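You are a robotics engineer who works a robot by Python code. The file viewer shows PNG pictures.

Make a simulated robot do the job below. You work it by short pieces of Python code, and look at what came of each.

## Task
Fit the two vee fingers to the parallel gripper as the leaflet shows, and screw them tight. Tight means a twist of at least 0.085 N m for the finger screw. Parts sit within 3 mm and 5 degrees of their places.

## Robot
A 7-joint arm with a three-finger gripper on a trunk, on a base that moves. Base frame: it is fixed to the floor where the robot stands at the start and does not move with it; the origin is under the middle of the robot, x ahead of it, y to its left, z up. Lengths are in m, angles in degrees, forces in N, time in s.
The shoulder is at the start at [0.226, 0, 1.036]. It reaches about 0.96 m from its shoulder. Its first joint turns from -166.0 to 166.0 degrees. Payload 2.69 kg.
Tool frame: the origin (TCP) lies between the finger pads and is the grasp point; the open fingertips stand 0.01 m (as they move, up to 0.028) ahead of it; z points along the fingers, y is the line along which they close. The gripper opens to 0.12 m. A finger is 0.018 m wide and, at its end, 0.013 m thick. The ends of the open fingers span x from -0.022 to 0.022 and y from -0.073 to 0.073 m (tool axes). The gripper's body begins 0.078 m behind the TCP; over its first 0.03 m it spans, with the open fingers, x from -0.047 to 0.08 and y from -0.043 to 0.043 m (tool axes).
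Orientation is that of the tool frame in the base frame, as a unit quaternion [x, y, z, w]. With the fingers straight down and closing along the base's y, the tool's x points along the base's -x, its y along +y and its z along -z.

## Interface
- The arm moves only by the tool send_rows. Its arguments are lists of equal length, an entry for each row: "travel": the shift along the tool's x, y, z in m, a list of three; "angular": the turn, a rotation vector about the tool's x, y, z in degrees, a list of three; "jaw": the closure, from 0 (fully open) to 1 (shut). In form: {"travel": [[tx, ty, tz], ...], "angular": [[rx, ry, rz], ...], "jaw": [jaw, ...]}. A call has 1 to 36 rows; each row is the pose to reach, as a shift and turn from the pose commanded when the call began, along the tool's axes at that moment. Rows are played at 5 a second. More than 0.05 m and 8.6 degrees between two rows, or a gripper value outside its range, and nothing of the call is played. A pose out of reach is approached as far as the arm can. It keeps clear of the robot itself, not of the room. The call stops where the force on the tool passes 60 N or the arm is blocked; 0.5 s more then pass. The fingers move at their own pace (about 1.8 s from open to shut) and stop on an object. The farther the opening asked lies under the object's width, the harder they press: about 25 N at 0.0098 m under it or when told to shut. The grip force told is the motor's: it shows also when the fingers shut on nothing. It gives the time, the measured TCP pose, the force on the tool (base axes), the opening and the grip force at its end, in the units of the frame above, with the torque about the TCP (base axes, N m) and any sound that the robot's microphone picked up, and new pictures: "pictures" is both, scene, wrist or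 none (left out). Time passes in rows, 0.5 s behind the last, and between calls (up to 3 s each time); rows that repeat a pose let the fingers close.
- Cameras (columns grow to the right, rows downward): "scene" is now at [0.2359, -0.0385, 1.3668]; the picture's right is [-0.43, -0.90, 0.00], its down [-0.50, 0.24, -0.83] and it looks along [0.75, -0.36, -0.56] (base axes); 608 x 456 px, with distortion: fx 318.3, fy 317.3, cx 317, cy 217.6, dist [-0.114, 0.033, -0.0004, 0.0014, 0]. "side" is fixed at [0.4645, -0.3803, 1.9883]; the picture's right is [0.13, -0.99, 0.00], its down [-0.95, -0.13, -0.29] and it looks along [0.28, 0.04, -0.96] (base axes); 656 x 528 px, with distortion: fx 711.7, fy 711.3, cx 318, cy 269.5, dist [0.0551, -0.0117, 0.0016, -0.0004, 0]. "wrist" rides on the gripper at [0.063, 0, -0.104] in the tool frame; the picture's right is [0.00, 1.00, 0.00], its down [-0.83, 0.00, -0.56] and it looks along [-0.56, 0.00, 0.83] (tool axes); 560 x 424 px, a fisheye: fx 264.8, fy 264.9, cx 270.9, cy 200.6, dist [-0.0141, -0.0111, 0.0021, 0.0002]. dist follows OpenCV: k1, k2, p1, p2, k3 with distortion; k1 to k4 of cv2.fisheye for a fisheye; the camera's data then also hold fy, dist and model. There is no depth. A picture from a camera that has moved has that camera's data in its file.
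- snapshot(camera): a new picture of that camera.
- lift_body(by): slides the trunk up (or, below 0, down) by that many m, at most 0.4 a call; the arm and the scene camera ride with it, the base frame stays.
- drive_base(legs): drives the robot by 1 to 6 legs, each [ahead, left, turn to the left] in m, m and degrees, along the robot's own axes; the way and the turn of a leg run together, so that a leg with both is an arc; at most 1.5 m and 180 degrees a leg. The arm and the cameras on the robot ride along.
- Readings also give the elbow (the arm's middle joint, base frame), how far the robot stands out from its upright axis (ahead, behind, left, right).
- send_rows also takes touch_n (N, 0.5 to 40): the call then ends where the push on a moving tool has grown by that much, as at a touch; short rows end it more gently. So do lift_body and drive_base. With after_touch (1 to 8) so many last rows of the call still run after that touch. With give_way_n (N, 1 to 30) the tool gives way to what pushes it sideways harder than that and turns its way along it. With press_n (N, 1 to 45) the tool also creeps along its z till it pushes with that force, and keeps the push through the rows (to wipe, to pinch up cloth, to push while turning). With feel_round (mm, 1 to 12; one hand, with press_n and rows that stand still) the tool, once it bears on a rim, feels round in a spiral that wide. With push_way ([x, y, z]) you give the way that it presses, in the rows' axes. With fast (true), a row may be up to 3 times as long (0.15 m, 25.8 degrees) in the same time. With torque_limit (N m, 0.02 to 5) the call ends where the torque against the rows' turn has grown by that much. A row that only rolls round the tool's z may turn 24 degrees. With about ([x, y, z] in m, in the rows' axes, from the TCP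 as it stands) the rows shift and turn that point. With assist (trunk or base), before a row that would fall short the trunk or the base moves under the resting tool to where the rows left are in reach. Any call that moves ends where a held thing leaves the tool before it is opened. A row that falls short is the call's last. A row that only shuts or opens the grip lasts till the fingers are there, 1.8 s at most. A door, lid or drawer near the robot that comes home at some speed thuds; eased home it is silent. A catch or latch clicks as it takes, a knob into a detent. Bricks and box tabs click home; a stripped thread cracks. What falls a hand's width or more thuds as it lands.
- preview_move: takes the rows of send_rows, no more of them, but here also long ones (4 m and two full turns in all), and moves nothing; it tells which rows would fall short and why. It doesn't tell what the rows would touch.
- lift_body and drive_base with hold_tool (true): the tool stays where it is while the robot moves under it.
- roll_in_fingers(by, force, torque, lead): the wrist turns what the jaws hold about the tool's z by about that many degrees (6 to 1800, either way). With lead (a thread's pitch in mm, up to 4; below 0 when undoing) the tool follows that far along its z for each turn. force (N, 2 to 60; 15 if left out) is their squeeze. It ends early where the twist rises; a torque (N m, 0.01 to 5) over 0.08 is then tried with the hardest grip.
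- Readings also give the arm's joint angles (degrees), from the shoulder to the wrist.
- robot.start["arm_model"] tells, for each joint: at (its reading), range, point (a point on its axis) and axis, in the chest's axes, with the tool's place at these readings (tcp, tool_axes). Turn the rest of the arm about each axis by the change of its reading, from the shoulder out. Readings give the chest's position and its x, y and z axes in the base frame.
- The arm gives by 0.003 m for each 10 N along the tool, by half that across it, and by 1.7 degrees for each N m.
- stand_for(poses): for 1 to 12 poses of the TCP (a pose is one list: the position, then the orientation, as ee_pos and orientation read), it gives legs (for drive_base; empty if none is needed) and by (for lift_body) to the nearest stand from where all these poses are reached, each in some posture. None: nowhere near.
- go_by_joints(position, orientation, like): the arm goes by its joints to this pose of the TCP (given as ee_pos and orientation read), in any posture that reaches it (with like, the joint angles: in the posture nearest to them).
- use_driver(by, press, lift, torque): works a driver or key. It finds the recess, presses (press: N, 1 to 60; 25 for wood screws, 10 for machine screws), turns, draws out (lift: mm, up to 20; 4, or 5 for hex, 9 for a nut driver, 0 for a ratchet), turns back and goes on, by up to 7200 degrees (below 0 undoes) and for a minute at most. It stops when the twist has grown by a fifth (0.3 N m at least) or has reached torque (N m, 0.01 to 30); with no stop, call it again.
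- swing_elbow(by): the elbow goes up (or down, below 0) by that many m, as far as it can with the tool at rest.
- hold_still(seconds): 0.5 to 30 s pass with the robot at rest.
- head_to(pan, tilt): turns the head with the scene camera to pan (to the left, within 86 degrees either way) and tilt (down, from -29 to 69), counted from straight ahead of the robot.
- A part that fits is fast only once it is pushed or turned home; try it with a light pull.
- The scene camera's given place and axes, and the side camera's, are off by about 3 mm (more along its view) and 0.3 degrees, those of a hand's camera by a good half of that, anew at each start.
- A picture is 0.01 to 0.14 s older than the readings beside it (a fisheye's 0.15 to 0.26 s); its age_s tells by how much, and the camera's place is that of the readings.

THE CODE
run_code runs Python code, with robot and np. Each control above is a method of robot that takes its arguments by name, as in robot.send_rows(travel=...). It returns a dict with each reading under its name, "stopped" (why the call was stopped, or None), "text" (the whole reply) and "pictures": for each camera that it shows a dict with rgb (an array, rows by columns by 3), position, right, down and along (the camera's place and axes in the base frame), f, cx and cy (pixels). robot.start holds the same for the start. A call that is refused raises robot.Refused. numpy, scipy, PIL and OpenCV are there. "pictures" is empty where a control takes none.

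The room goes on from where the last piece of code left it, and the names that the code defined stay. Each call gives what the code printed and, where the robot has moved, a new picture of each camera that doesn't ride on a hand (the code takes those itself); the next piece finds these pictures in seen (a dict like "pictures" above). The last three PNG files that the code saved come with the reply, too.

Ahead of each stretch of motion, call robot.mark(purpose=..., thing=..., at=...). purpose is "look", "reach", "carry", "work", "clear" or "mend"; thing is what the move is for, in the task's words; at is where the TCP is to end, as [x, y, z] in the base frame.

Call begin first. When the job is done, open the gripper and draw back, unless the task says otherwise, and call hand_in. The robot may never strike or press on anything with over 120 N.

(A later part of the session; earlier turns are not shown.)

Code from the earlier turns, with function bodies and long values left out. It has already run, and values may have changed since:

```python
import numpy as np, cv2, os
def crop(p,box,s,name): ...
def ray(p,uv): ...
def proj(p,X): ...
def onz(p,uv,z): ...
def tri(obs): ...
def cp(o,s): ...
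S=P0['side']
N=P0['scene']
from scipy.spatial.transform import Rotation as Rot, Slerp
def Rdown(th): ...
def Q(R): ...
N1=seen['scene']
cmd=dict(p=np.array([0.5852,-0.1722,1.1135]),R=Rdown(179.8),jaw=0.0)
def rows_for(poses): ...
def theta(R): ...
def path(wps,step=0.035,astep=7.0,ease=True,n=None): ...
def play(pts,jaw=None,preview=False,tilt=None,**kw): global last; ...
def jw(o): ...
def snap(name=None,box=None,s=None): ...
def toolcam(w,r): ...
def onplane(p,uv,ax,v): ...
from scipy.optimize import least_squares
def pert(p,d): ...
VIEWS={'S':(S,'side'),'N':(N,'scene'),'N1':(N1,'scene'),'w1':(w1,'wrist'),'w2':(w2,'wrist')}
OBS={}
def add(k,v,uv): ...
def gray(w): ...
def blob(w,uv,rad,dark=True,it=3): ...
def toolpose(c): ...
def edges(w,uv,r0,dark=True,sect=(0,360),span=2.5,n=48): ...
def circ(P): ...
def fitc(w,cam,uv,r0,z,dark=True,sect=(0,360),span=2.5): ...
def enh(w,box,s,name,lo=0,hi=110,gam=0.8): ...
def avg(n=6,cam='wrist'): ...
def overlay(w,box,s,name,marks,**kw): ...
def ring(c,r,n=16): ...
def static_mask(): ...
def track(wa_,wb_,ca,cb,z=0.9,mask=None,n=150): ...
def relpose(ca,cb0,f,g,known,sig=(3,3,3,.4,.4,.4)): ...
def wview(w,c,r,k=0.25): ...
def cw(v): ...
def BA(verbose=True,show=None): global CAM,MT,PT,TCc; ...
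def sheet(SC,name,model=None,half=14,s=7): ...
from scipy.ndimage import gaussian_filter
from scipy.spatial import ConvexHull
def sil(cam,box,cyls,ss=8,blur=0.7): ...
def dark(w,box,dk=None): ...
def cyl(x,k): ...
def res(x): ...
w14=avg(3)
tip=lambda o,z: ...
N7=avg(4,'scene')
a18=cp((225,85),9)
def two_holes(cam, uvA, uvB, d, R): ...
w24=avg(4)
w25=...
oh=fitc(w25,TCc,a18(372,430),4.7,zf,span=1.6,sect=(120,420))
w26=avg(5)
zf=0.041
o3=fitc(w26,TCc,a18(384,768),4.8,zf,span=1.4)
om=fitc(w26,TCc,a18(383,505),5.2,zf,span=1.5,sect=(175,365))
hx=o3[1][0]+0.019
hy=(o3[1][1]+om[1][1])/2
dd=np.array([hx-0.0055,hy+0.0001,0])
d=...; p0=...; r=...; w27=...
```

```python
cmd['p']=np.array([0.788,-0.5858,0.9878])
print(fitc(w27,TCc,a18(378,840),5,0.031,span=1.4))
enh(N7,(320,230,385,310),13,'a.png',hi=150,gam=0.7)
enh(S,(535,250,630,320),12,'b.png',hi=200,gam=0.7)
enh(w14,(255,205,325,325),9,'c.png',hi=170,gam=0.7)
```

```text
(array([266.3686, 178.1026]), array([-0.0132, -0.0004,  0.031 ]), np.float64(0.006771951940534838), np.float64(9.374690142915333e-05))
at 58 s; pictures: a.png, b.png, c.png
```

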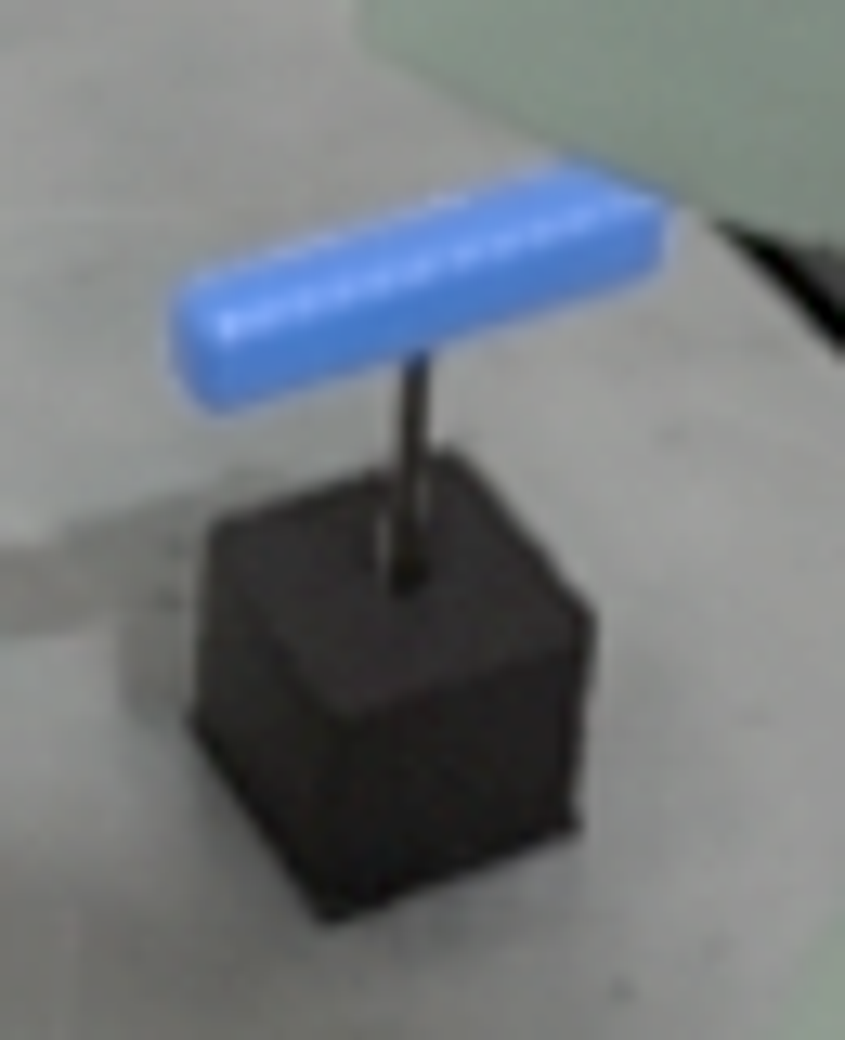

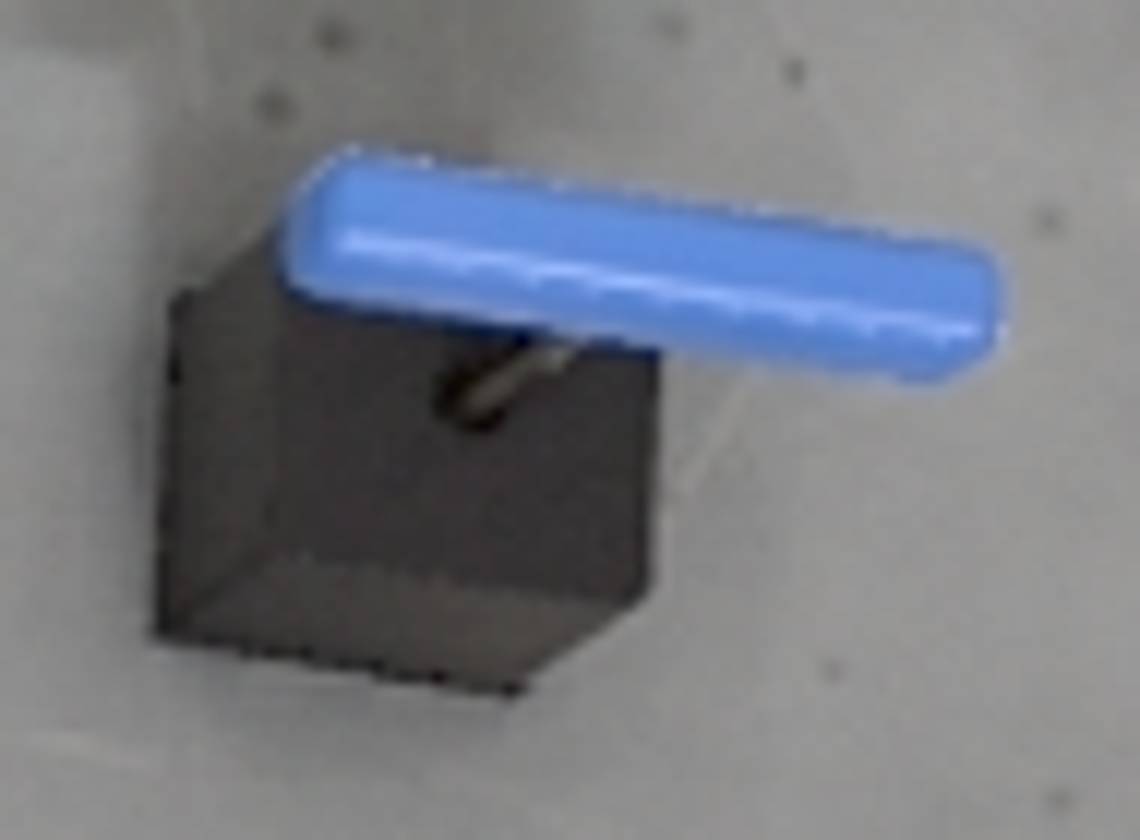

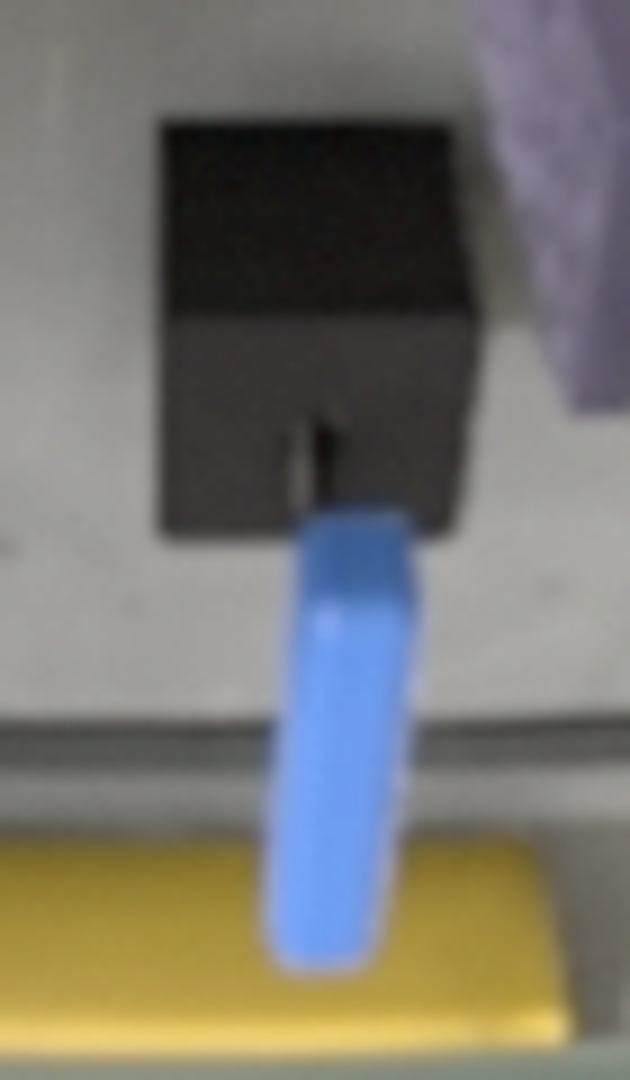

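```python
TC_servo=dict(TCc); MT_old=MT
ka=cp((320,230),13); kb=cp((535,250),12); kc=cp((255,205),9)
add('keyhole','N1',ka(405,580)); add('keyhole','S',kb(473,398)); add('keyhole','w14',kc(315,432))
for k,o in dict(blkA={'N1':ka(215,522),'w14':kc(478,316)},blkB={'N1':ka(348,712),'w14':kc(161,317),'S':kb(270,555)},blkC={'N1':ka(597,620),'w14':kc(160,540),'S':kb(652,597)},blkD={'N1':ka(453,447),'w14':kc(454,535)},blkB0={'N1':ka(322,927),'w14':kc(161,122),'S':kb(152,637)}).items():
    for v,uv in o.items(): add(k,v,uv)
OBS['scF'].pop('w16',None); OBS['padS'].pop('w16',None)
BA(show=['keyhole','blkA','blkB','blkC','blkD','blkB0','Lh2','Rh2','scN','g1'])
def bluemask(w,box):
    a=w['rgb'][box[1]:box[3],box[0]:box[2]].astype(float); d=(a[...,2]-a[...,0])/(a[...,2]+15); return np.clip(d/np.percentile(d[d>0.25],50),0,1)
def boxpts(x):
    c=np.array([0.815,-0.745,0.962])+x[:3]*1e-3; R=Rot.from_euler('zxy',[x[3],x[7],0],degrees=True).as_matrix(); h=np.array([x[4],x[5],x[6]])*1e-3/2; rr=0.003
    sp=np.array([[np.cos(a)*np.cos(b),np.sin(a)*np.cos(b),np.sin(b)] for a in np.radians([0,45,90]) for b in np.radians([0,45,90])])
    P=np.vstack([((h-rr)+rr*sp)*[i,j,k] for i in(1,-1) for j in(1,-1) for k in(1,-1)]); return c+P@R.T
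def silP(cam,box,P,blur=0.7):
    H,W=box[3]-box[1],box[2]-box[0]; yy,xx=np.mgrid[0:H*2,0:W*2]; G=np.stack([box[0]+(xx+.5)/2-.5,box[1]+(yy+.5)/2-.5],-1)
    eq=ConvexHull(proj(cam,P)).equations; d=(G@eq[:,:2].T+eq[:,2]).max(-1)
    return gaussian_filter(np.clip(0.5-d*2,0,1),blur*2).reshape(H,2,W,2).mean((1,3))
KV=[('S',S,(550,255,628,290)),('N',N,(430,165,466,188)),('N1',N1,(326,236,378,268)),('w14',w14,(276,255,310,318))]
KM=[bluemask(w,b) for _,w,b in KV]
s=least_squares(lambda x:np.concatenate([(silP(CAM[v],b,boxpts(x))-m).ravel() for (v,w,b),m in zip(KV,KM)]),[0,0,0,-1,16,84,16,0],diff_step=None,max_nfev=30)
print(s.x,s.cost); KH=np.array([0.815,-0.745,0.962])+s.x[:3]*1e-3; print(KH)
```

```text
cost 104.38247335192042 tips [0.6717 0.1422]
{'side': array([ 1.1881, -0.599 , -0.095 , -0.2094,  0.1101,  0.0254]), 'scene': array([-0.1793, -1.6998, -6.0924, -0.0551,  0.1032, -0.0623]), 'wrist': array([ 1.8335,  1.3808,  6.1687,  0.0839,  0.3414, -0.0775])}
{'N': [0.06, 0.01, 0.43, -0.04, -0.01, 0.01], 'N1': [-0.07, -0.12, -0.59, 0.03, 0.03, -0.02], 'w1': [0.26, -0.23, 0.74, -0.0, 0.03, 0.05], 'w2': [0.48, -1.26, 1.79, 0.1, 0.03, -0.09], 'w3': [0.06, -0.29, -0.78, -0.03, -0.13, 0.01], 'w5': [-0.15, 0.22, 1.03, -0.0, 0.07, -0.04], 'w7': [0.35, 0.63, 0.37, 0.06, 0.0, -0.04], 'w8': [0.19, -0.22, -0.66, 0.08, 0.05, 0.15], 'w9': [0.18, -0.2, 0.7, 0.03, 0.03, 0.03], 'w11': [0.3, 0.76, 0.57, -0.1, -0.05, 0.08], 'w10': [-0.0, -0.0, 0.0, 0.0, -0.0, 0.0], 'w14': [-0.44, -0.04, -0.47, -0.05, -0.01, -0.05], 'w15': [-0.33, 0.42, -1.68, -0.0, 0.09, 0.0], 'w16': [-0.2, 0.42, -1.09, -0.04, -0.01, -0.13], 'w18': [-0.0, 0.0, -0.0, -0.0, 0.0, 0.0]}
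cam in tool [ 0.0595  0.0013 -0.1008]
keyhole [ 0.8147 -0.7449  0.8975] 0.59
Lh2 [ 0.792  -0.4449  0.9566] 0.31
g1 [ 0.7883 -0.272   0.8744] 0.3
Rh2 [ 0.7882 -0.5809  0.9568] 0.23
scN [ 0.7353 -0.3061  0.8768] 0.22
blkA [ 0.8385 -0.7223  0.8965] 0.58
blkB [ 0.7906 -0.7198  0.8974] 0.5
blkC [ 0.7904 -0.7676  0.8987] 0.49
blkD [ 0.8377 -0.7685  0.8979] 0.27
blkB0 [ 0.7909 -0.7192  0.8496] 0.41
[-1.3035  1.769  -0.4886 -1.0457 15.2539 82.9933 20.2503  0.753 ] 17.43453809068896
[ 0.8137 -0.7432  0.9615]
at 58 s; pictures: none, as the robot has not moved
```

```python
p0=cmd['p'].copy()
robot.mark(purpose="clear",thing="second finger screw",at=(p0+[0,-0.002,0.024]).tolist())
r=play([(p0,88.5),(p0+[0,0,0.004],88.5),(p0+[0,0,0.013],88.5),(p0+[0,-0.002,0.024],88.5)],jw(0.019),pictures='none')
w28=avg(4); r28=r; c28=dict(cmd)
hov=np.array([0.8139,-0.7436,1.008])
robot.mark(purpose="reach",thing="hex key",at=hov.tolist())
pts=path([([0.797,-0.64,1.025],88.7),([0.812,-0.73,1.018],89),(hov,89)],step=0.034)
r=play(pts+[pts[-1]],jw(0.036),pictures='none')
w29=avg(4); r29=r; c29=dict(cmd); N9=avg(6,'scene'); S9=avg(6,'side')
enh(w28,(225,85,315,215),9,'a.png',hi=170,gam=0.8); crop(w29,(0,0,560,424),2.2,'b.png'); crop(N9,(170,215,385,360),6,'c.png')
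```

```text
t 59.5 ee [0.7869, -0.5877, 1.0148] err mm [-1.1  0.1  3. ] rot err [ 0.16 -0.   -0.12] F [-0.5, -0.7, -0.7] M [0.0, 0.0, 0.01] open 0.0189 grip 0.1 q [81.3, 107.6, -69.2, 110.0, -65.7, 102.4, -54.0]
t 61.1 ee [0.8136, -0.7447, 1.0089] err mm [-0.3 -1.1  0.9] rot err [0.24 0.08 0.03] F [0.4, -0.3, 0.8] M [-0.01, 0.05, -0.03] open 0.036 grip 0.1 q [84.4, 106.6, -75.9, 89.5, -72.8, 103.6, -80.0]
at 61 s; pictures: scene, side, a.png, b.png, c.png
```

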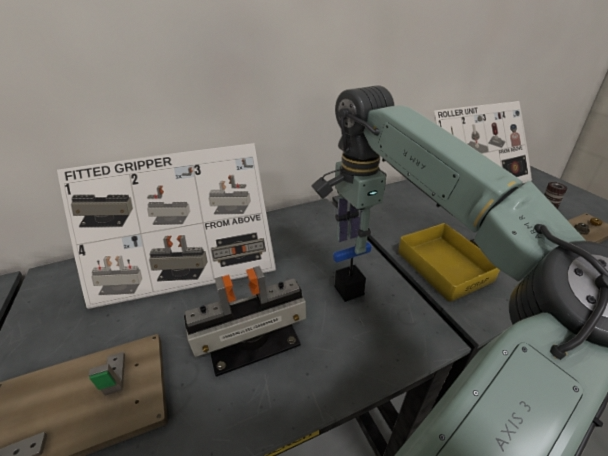

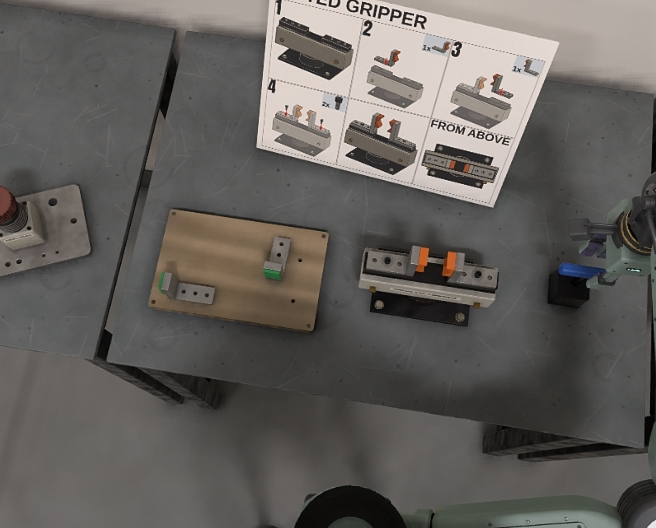

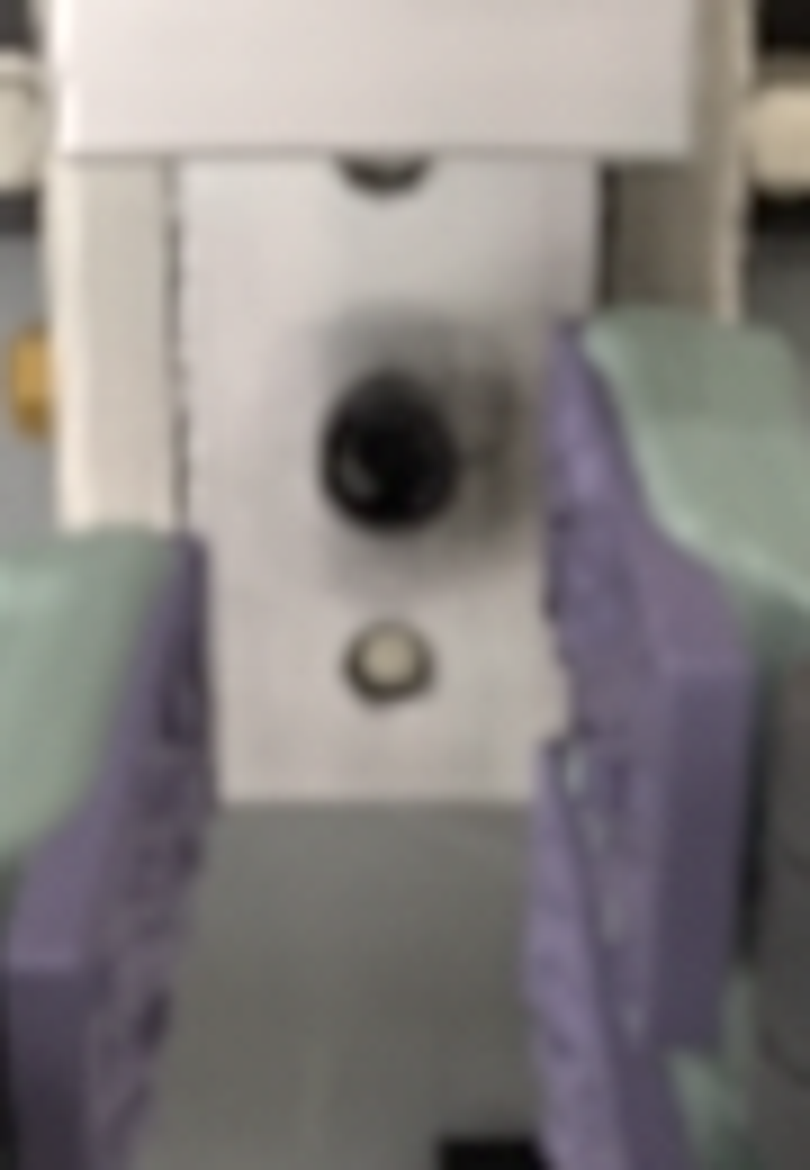

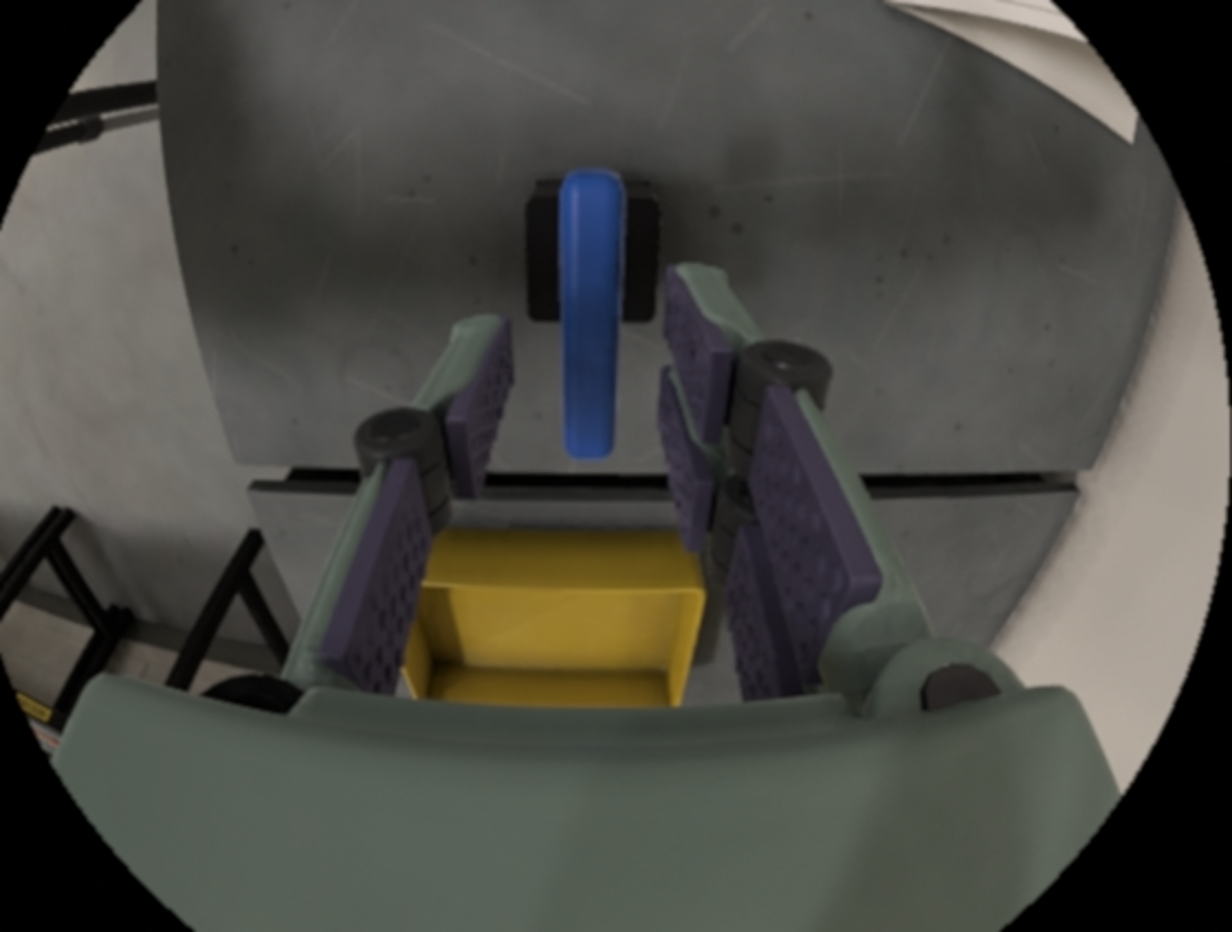

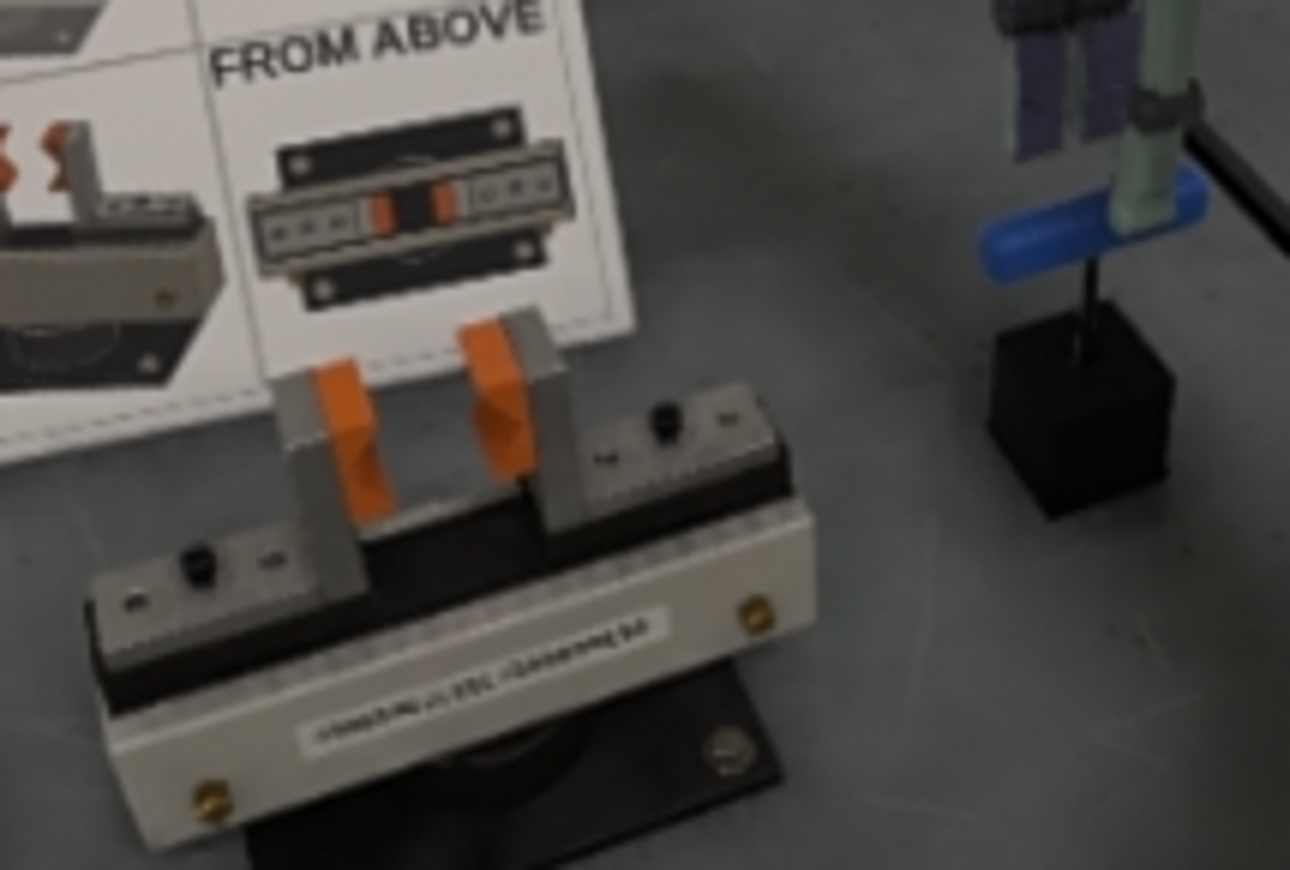

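```python
enh(w29,(230,65,310,220),7.5,'a.png',hi=110,gam=0.7)
```

```text
at 61 s; pictures: a.png
```

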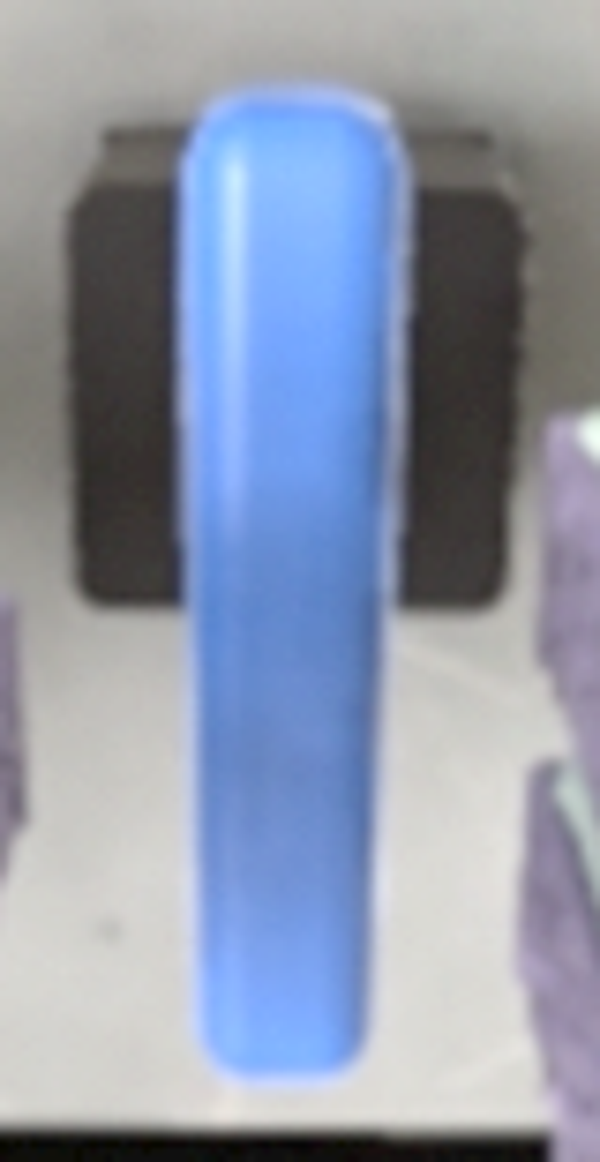

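```python
a29=cp((230,65),7.5)
VIEWS['w29']=(wview(w29,c29,r29),'wrist'); C29=cw('w29')
E={'near':[(150,186),(450,190)],'far':[(130,608),(450,610)],'l':[(68,240),(76,560)],'r':[(525,240),(508,560)]}
e={k:onz(C29,[a29(*u) for u in v],0.8975) for k,v in E.items()}; print(e)
bc=np.array([(e['l'][:,0].mean()+e['r'][:,0].mean())/2,(e['near'][:,1].mean()+e['far'][:,1].mean())/2]); print('block centre by w29',bc, 'bottom edge',onz(C29,[a29(105,131),a29(490,134)],0.8495))
CAM['w29']=C29
def boxpts(x):
    c=np.array([0.815,-0.745,0.962])+x[:3]*1e-3; R=Rot.from_euler('zxy',[x[3],x[7],0],degrees=True).as_matrix(); h=np.array([x[4],x[5],x[6]])*1e-3/2; rr=0.0045
    sp=np.array([[np.cos(a)*np.cos(b),np.sin(a)*np.cos(b),np.sin(b)] for a in np.radians([0,30,60,90]) for b in np.radians([0,30,60,90])])
    P=np.vstack([((h-rr)+rr*sp)*[i,j,k] for i in(1,-1) for j in(1,-1) for k in(1,-1)]); return c+P@R.T
def silD(cam,box,P,blur=0.7):
    # dense outline for a fisheye: union of hulls of slices
    ys=P[:,1]; A=P[ys>ys.mean()]; B=P[ys<=ys.mean()]; d=B.mean(0)-A.mean(0)
    parts=[np.vstack([A,A+d*0.2])]+[np.vstack([A+d*t,A+d*(t+0.2)]) for t in (0.2,0.4,0.6)]+[np.vstack([B-d*0.25,B])]
    H,W=box[3]-box[1],box[2]-box[0]; yy,xx=np.mgrid[0:H*2,0:W*2]; G=np.stack([box[0]+(xx+.5)/2-.5,box[1]+(yy+.5)/2-.5],-1); best=1e9
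    for Pp in parts:
        eq=ConvexHull(proj(cam,Pp)).equations; best=np.minimum(best,(G@eq[:,:2].T+eq[:,2]).max(-1))
    return gaussian_filter(np.clip(0.5-best*2,0,1),blur*2).reshape(H,2,W,2).mean((1,3))
KV2=KV+[('w29',w29,(248,70,292,215))]; KM2=[bluemask(w,b) for _,w,b in KV2]
s=least_squares(lambda x:np.concatenate([((silD if v=='w29' else silP)(CAM[v],b,boxpts(x))-m).ravel()*(0.6 if v=='w29' else 1) for (v,w,b),m in zip(KV2,KM2)]),[-1,1,0,-1,16,83,19,0],max_nfev=15)
print(s.x,s.cost); KH=np.array([0.815,-0.745,0.962])+s.x[:3]*1e-3; print(KH); xk=s.x.copy()
p,R=toolpose(C29); print('handle in tool',R.T@(KH-p),'tool',p,theta(R))
overlay(w29,(230,65,310,220),7.5,'a.png',[(proj(C29,boxpts(xk)),'red')],hi=110,gam=0.7)
# shaft lean in the scene pictures
def shaftline(w,v0,v1,u0,u1):
    g=gray(w); out=[]
    for v in range(v0,v1):
        row=g[v,u0:u1]; bg=np.median(np.r_[row[:2],row[-2:]]); d=np.clip(bg-row-0.1*bg,0,None); out.append([u0+(d*np.arange(len(row))).sum()/d.sum(),v])
    return np.array(out)
L=shaftline(N9,258,265,347,357); print(L.T)
print([onplane(CAM['N1'],u,0,0.8143) for u in L[[0,3,6]]])
```

```text
{'near': array([[ 0.8   , -0.7193,  0.8975],
       [ 0.8316, -0.7201,  0.8975]]), 'far': array([[ 0.7958, -0.7683,  0.8975],
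       [ 0.8324, -0.769 ,  0.8975]]), 'l': array([[ 0.791 , -0.725 ,  0.8975],
       [ 0.79  , -0.7622,  0.8975]]), 'r': array([[ 0.8397, -0.7256,  0.8975],
       [ 0.8388, -0.7628,  0.8975]])}
block centre by w29 [ 0.8149 -0.7442] bottom edge [[ 0.7907 -0.7195  0.8495]
 [ 0.8401 -0.7205  0.8495]]
[-0.815   1.3484 -1.4073 -1.2666 15.3762 82.8725 21.9735  0.9567] 30.990879161023784
[ 0.8142 -0.7437  0.9606]
handle in tool [0.0001 0.0004 0.0476] tool [ 0.8138 -0.7439  1.0082] 89.0164576018724
[[350.6341 351.3773 351.2796 351.237  351.1991 351.1836 351.1882]
 [258.     259.     260.     261.     262.     263.     264.    ]]
[array([ 0.8143, -0.7413,  0.9433]), array([ 0.8143, -0.7434,  0.9343]), array([ 0.8143, -0.7439,  0.9258])]
at 61 s; pictures: a.png
```

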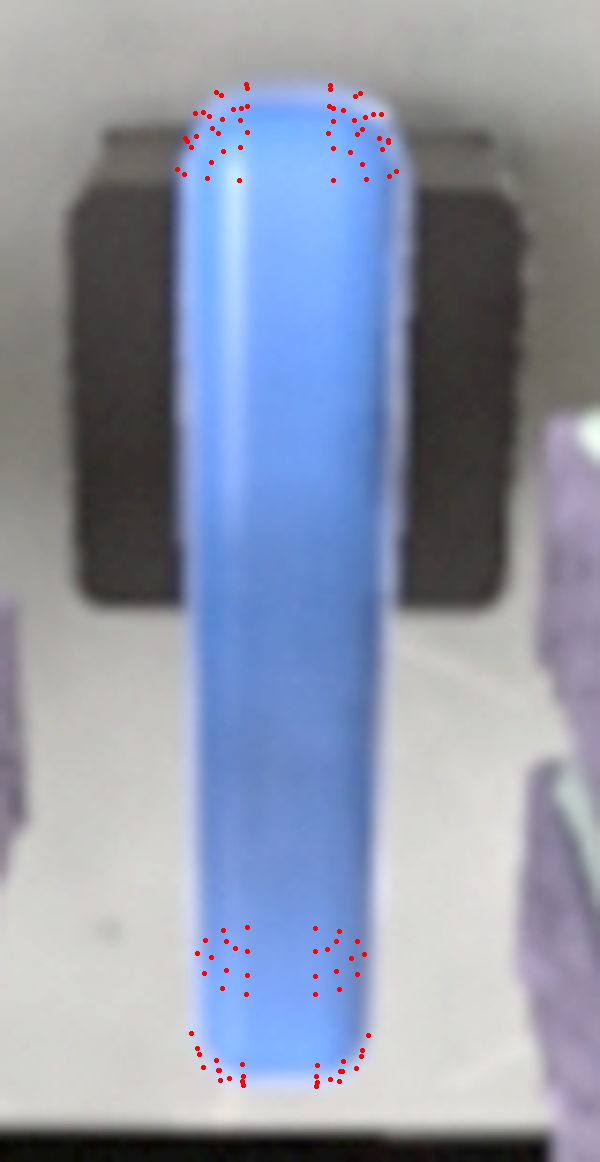

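```python
p0=cmd['p'].copy(); tg=np.array([0.8144,-0.7437,0.9705]); thK=88.8
robot.mark(purpose="reach",thing="hex key",at=tg.tolist())
pts=[(p0+(tg-p0)*a,thK) for a in [0.2,0.55,0.85,0.98,1,1]]
r=play(pts,[jw(0.032),jw(0.030),jw(0.027),jw(0.024),jw(0.020),1.0],pictures='none')
w30=avg(4); r30=r; c30=dict(cmd); N10=avg(4,'scene')
crop(w30,(0,0,560,424),2.2,'a.png'); enh(N10,(315,205,390,310),10,'b.png',hi=150,gam=0.7)
```

```text
t 63.2 ee [0.8129, -0.7444, 0.9731] err mm [-1.5 -0.7  2.6] rot err [0.   0.   0.07] F [0.2, 0.2, 0.9] M [-0.01, -0.01, -0.04] open 0.016 grip 23.8 q [85.2, 103.9, -78.3, 92.5, -75.3, 100.7, -79.0]
at 63 s; pictures: scene, side, a.png, b.png
```

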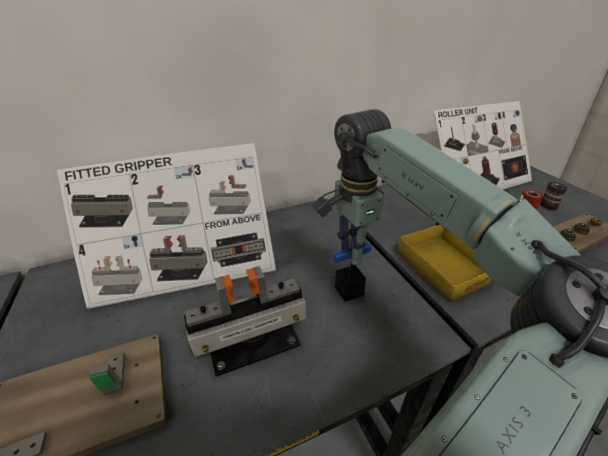

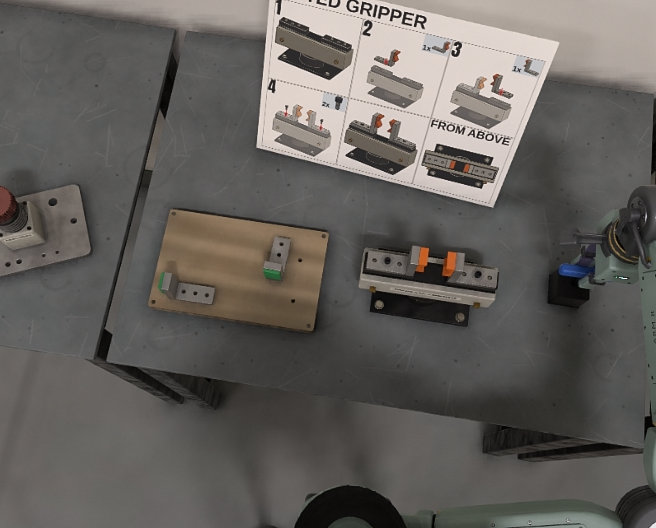

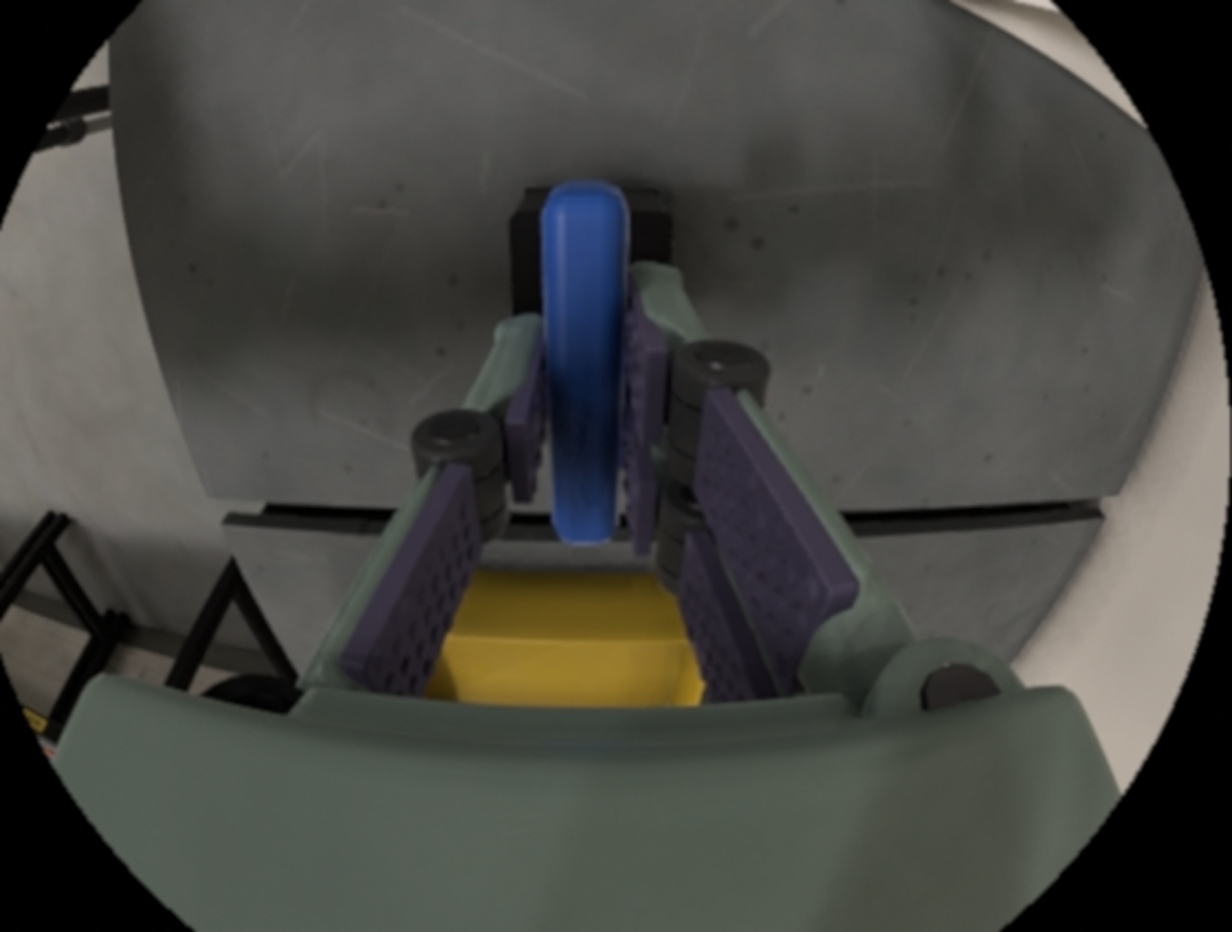

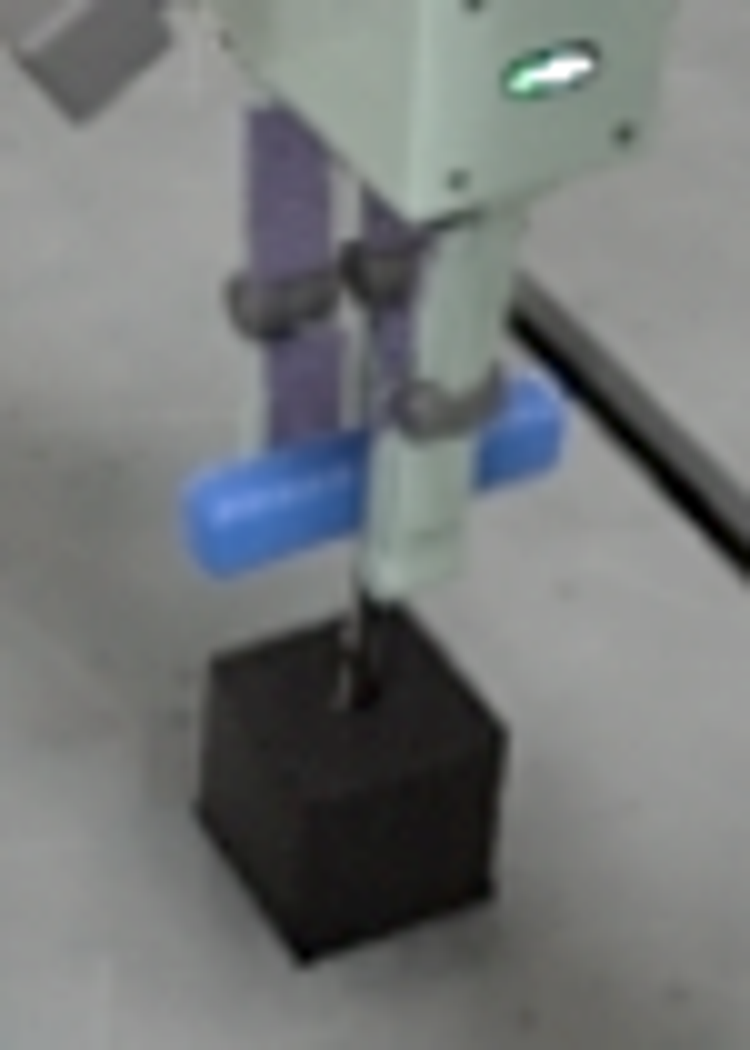

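```python
p0=cmd['p'].copy(); KEY0=p0.copy(); tg=np.array([0.7884,-0.5803,1.101])
up=[(p0+[0,0,d],thK) for d in [0.005,0.016,0.033,0.055]]
sv=dict(cmd); cmd['p']=up[-1][0]
rest=path([(p0+[-0.001,0.008,0.088],thK),([0.803,-0.675,1.102],thK),([0.790,-0.595,1.105],thK),(tg,thK)],step=0.03,ease=False)
cmd.update(sv)
rest=rest[:-1]+[((rest[-2][0]*0.4+tg*0.6),thK),((rest[-2][0]*0.1+tg*0.9),thK),(tg,thK),(tg,thK)]
pv=play(up+rest,preview=True)
if 'every row is in reach' in pv['text']:
    robot.mark(purpose="carry",thing="hex key",at=tg.tolist())
    r=play(up+rest,pictures='none'); print(r['text'])
    w31=avg(4); r31=r; c31=dict(cmd); N11=avg(8,'scene'); S11=avg(8,'side')
    crop(w31,(0,0,560,424),2.2,'a.png'); enh(N11,(240,200,320,310),10,'b.png',hi=170,gam=0.8); enh(S11,(435,205,525,300),11,'c.png',hi=200,gam=0.8)
```

```text
every row is in reach
t 66.1 ee [0.7888, -0.5818, 1.1037] err mm [ 0.4 -1.5  2.7] rot err [0.   0.   0.23] F [-0.1, 0.1, -1.2] M [-0.02, -0.02, 0.02] open 0.016 grip 24.9 q [79.1, 115.2, -63.4, 100.3, -58.7, 108.8, -56.6]
time_s: 66.1
ee_pos: [0.7888, -0.5818, 1.1037]
orientation: [0.713, 0.701, 0.0, 0.0]
ft_force: [-0.1, 0.1, -1.2]
moment: [-0.02, -0.02, 0.02]
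opening: 0.016
grip_force: 24.9
joint angles: [79.1, 115.2, -63.4, 100.3, -58.7, 108.8, -56.6]
elbow: [0.4904, -0.7356, 1.206]
joints allow a turn about the tool's z of: [0.0, -120.0]
trunk travel left (down, up): [-0.614, -0.001]
robot x, y, heading: [0.1731, -0.4261, -0.2]
stands out: [0.666, 0.306, 0.306, 0.382]
chest position: [0.2982, -0.4266, 1.0367]
chest axes: [[1.0, -0.0039, -0.0001], [0.0039, 1.0, 0.0], [0.0001, 0.0, 1.0]]
head pan, tilt: [-25.7, 33.9]
at 66 s; pictures: scene, side, a.png, b.png, c.png
```

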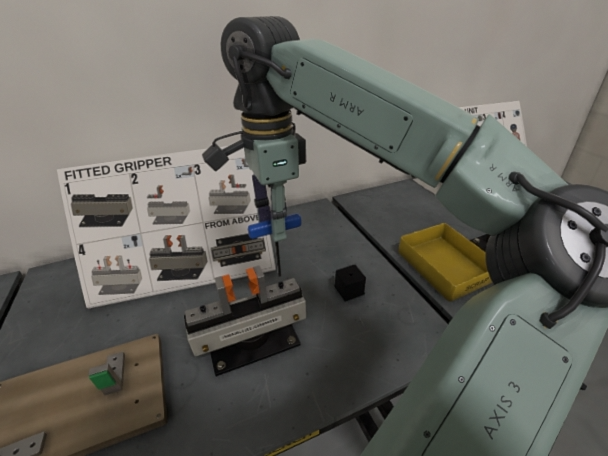

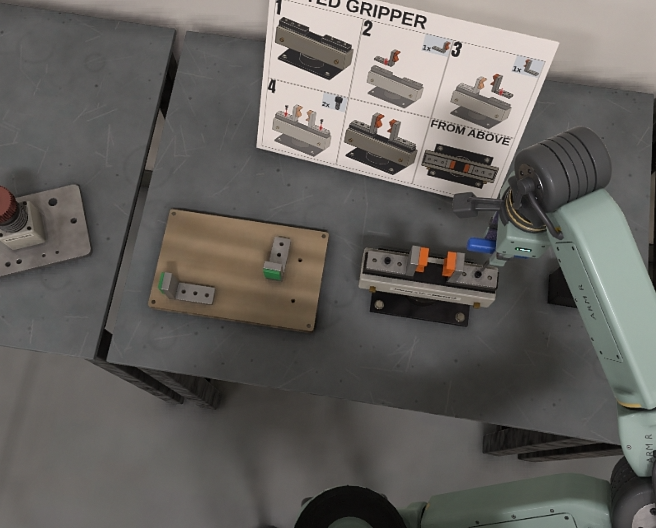

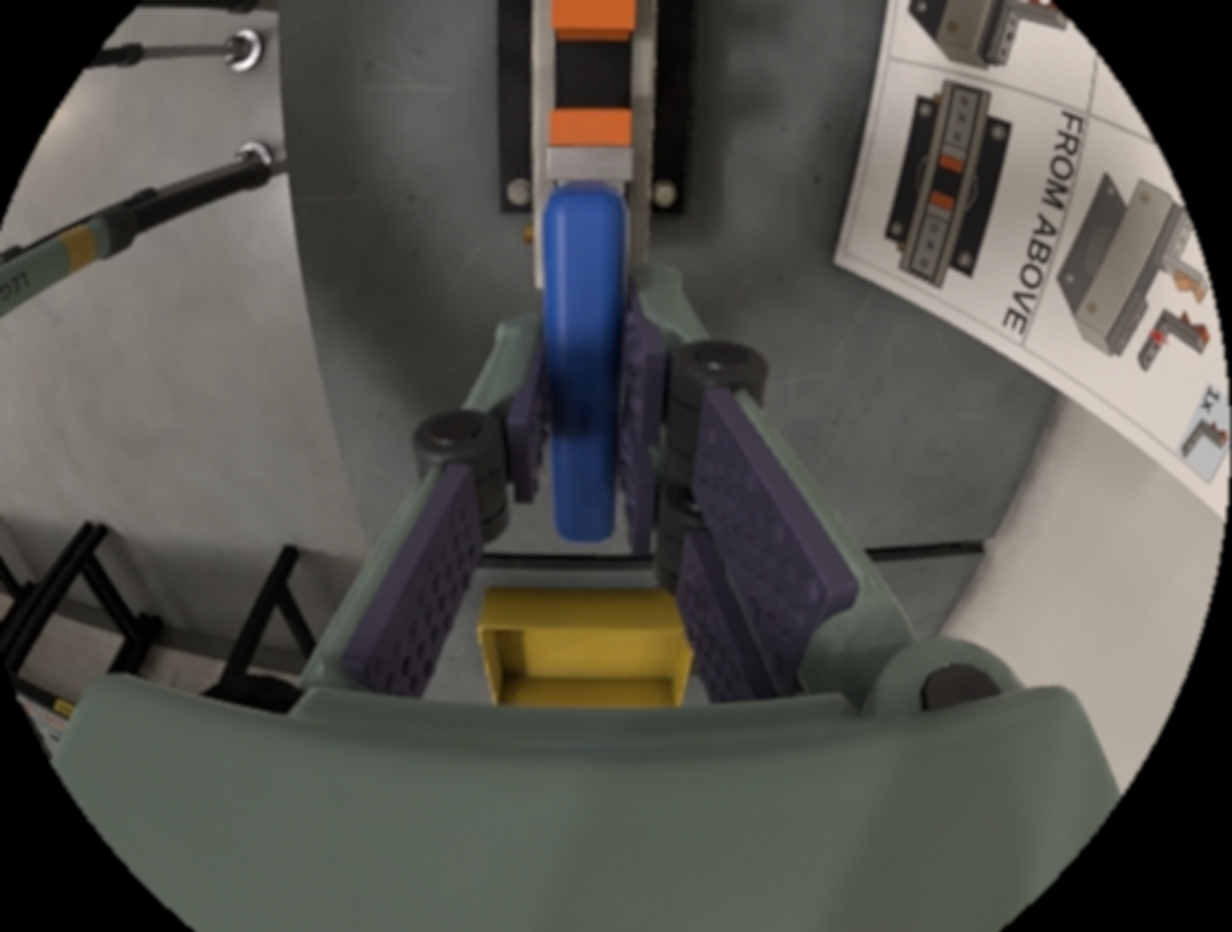

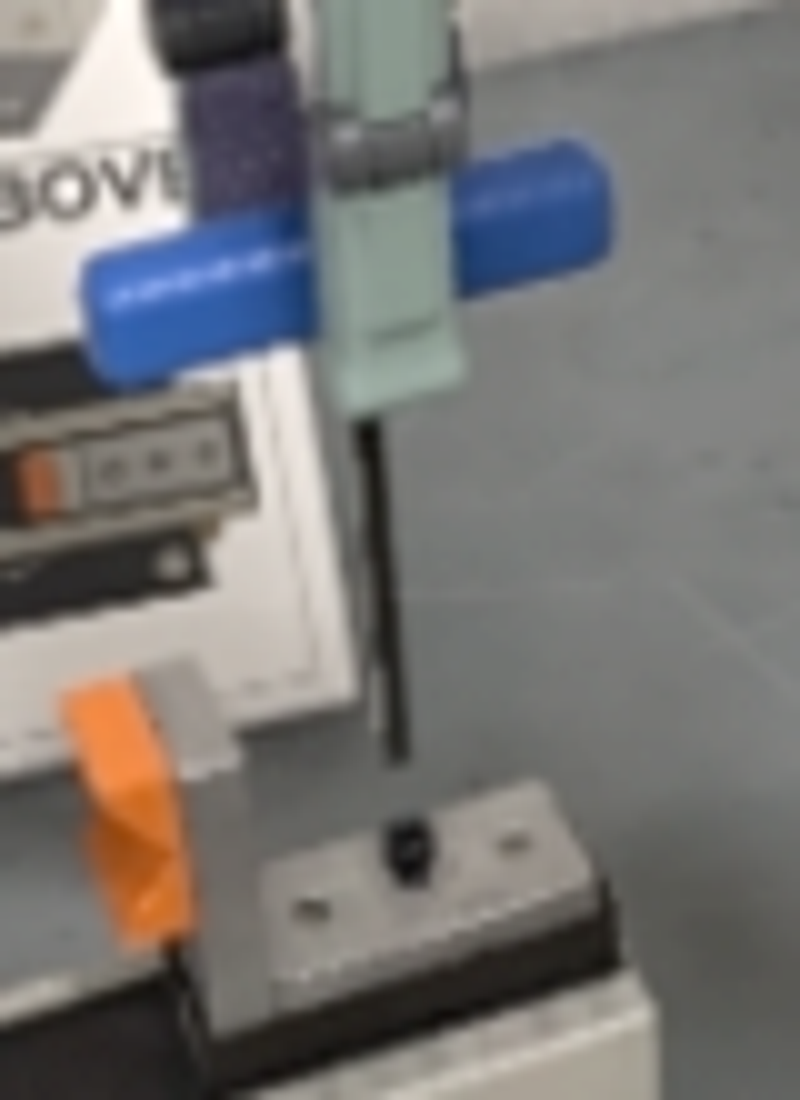

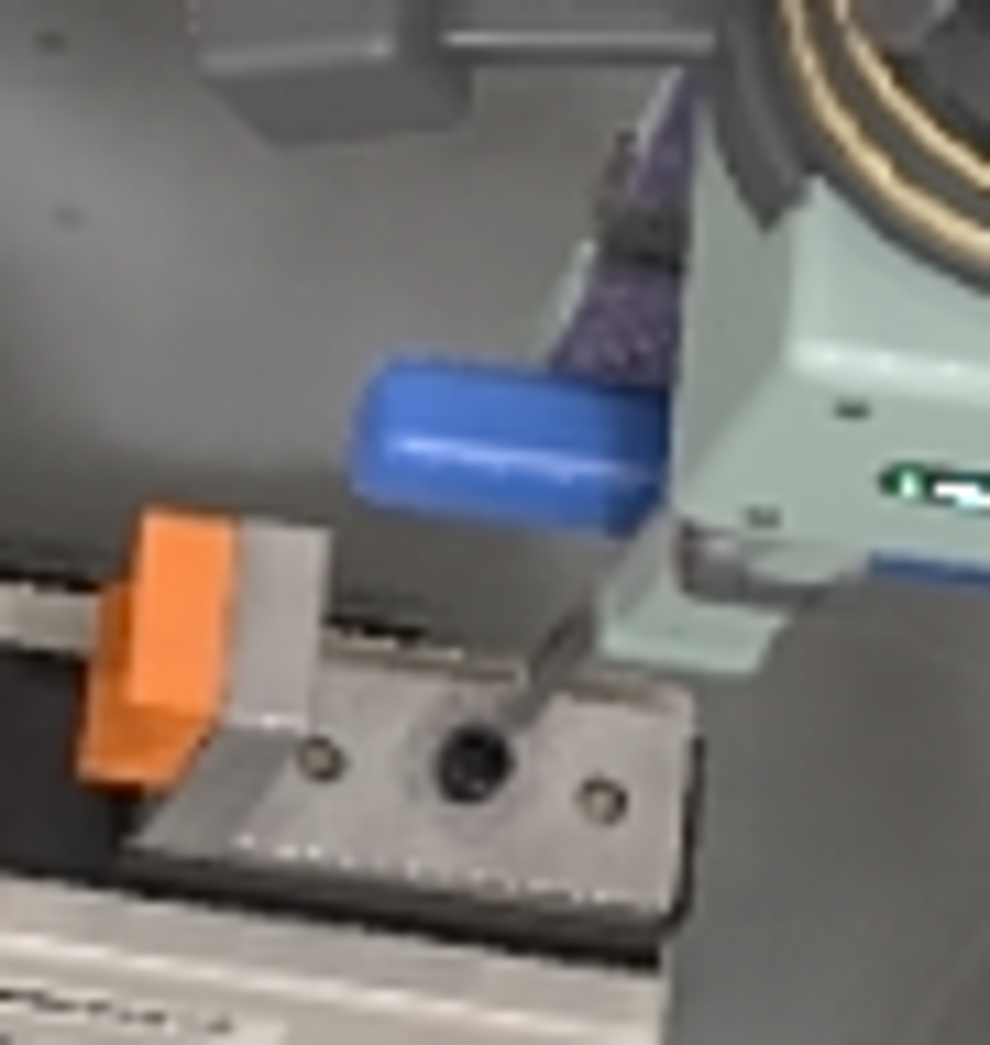

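```python
b11=cp((240,200),10); c11_=cp((435,205),11)
L=shaftline(N11,245,275,273,284) 
L=[]
g=gray(N11)
for v in range(244,275):
    uc=276.6+(v-243)*(279.4-276.6)/32; us=np.arange(int(round(uc))-2,int(round(uc))+3); row=g[v,us]; bg=g[v,us[-1]+1:us[-1]+3].mean(); d=np.clip(bg-row,0,None); L.append([(d*us).sum()/d.sum(),v])
L=np.array(L); co=np.polyfit(L[:,1],L[:,0],1); print(co, np.std(np.polyval(co,L[:,1])-L[:,0]))
for v in (244,260,275.5): print(onplane(CAM['N1'],[np.polyval(co,v),v],0,0.7884))
print('tip',tri([(CAM['N1'],[np.polyval(co,275.6),275.6]),(CAM['S'],c11_(513,717))]))
print('head',tri([(CAM['N1'],b11(409,838)),(CAM['S'],c11_(476,760))]))
print('head side',fitc(S11,CAM['S'],c11_(474,763),3.4,0.965,span=1.5), 'Rh3',fitc(S11,CAM['S'],c11_(602,799),2.3,0.957,span=1.2)[1],'Rh1',fitc(S11,CAM['S'],c11_(320,759),2.3,0.957,span=1.2)[1])
print('scene Rh3',blob(N11,b11(513,845),3)[0],OBS['Rh3']['N1'])
for sgn in (1,-1):
    pv=robot.preview_move(travel=[[0,0,0.012]]*8,angular=[[0,0,sgn*20*(i+1)] for i in range(8)],jaw=[1.0]*8); print(sgn,pv['text'])
```

```text
[  0.0932 253.7648] 0.15920632815748118
[ 0.7884 -0.5804  1.0546]
[ 0.7884 -0.5804  1.0206]
[ 0.7884 -0.5804  0.985 ]
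tip (array([ 0.7893, -0.5813,  0.9838]), [array([ 0.3, -0.1]), array([-0.4, -0.1])])
head (array([ 0.7884, -0.581 ,  0.9656]), [array([ 0., -0.]), array([-0., -0.])])
head side (array([477.5521, 274.0458]), array([ 0.7879, -0.5808,  0.965 ]), np.float64(0.010878003040638322), np.float64(0.0003977039967429536)) Rh3 [ 0.7874 -0.6     0.957 ] Rh1 [ 0.7884 -0.5616  0.957 ]
scene Rh3 [290.9424 284.0135] [290.7913 283.7691]
1 every row is in reach
-1 would fall short: row 7, 8 (row 7: joint 6, 7 at its end (1 is at the shoulder); short by 0.001 m and 19.0 degrees; another posture of the arm reaches the last pose; with assist the robot looks for a place from which the rows are in reach)
at 66 s; pictures: scene, side
```

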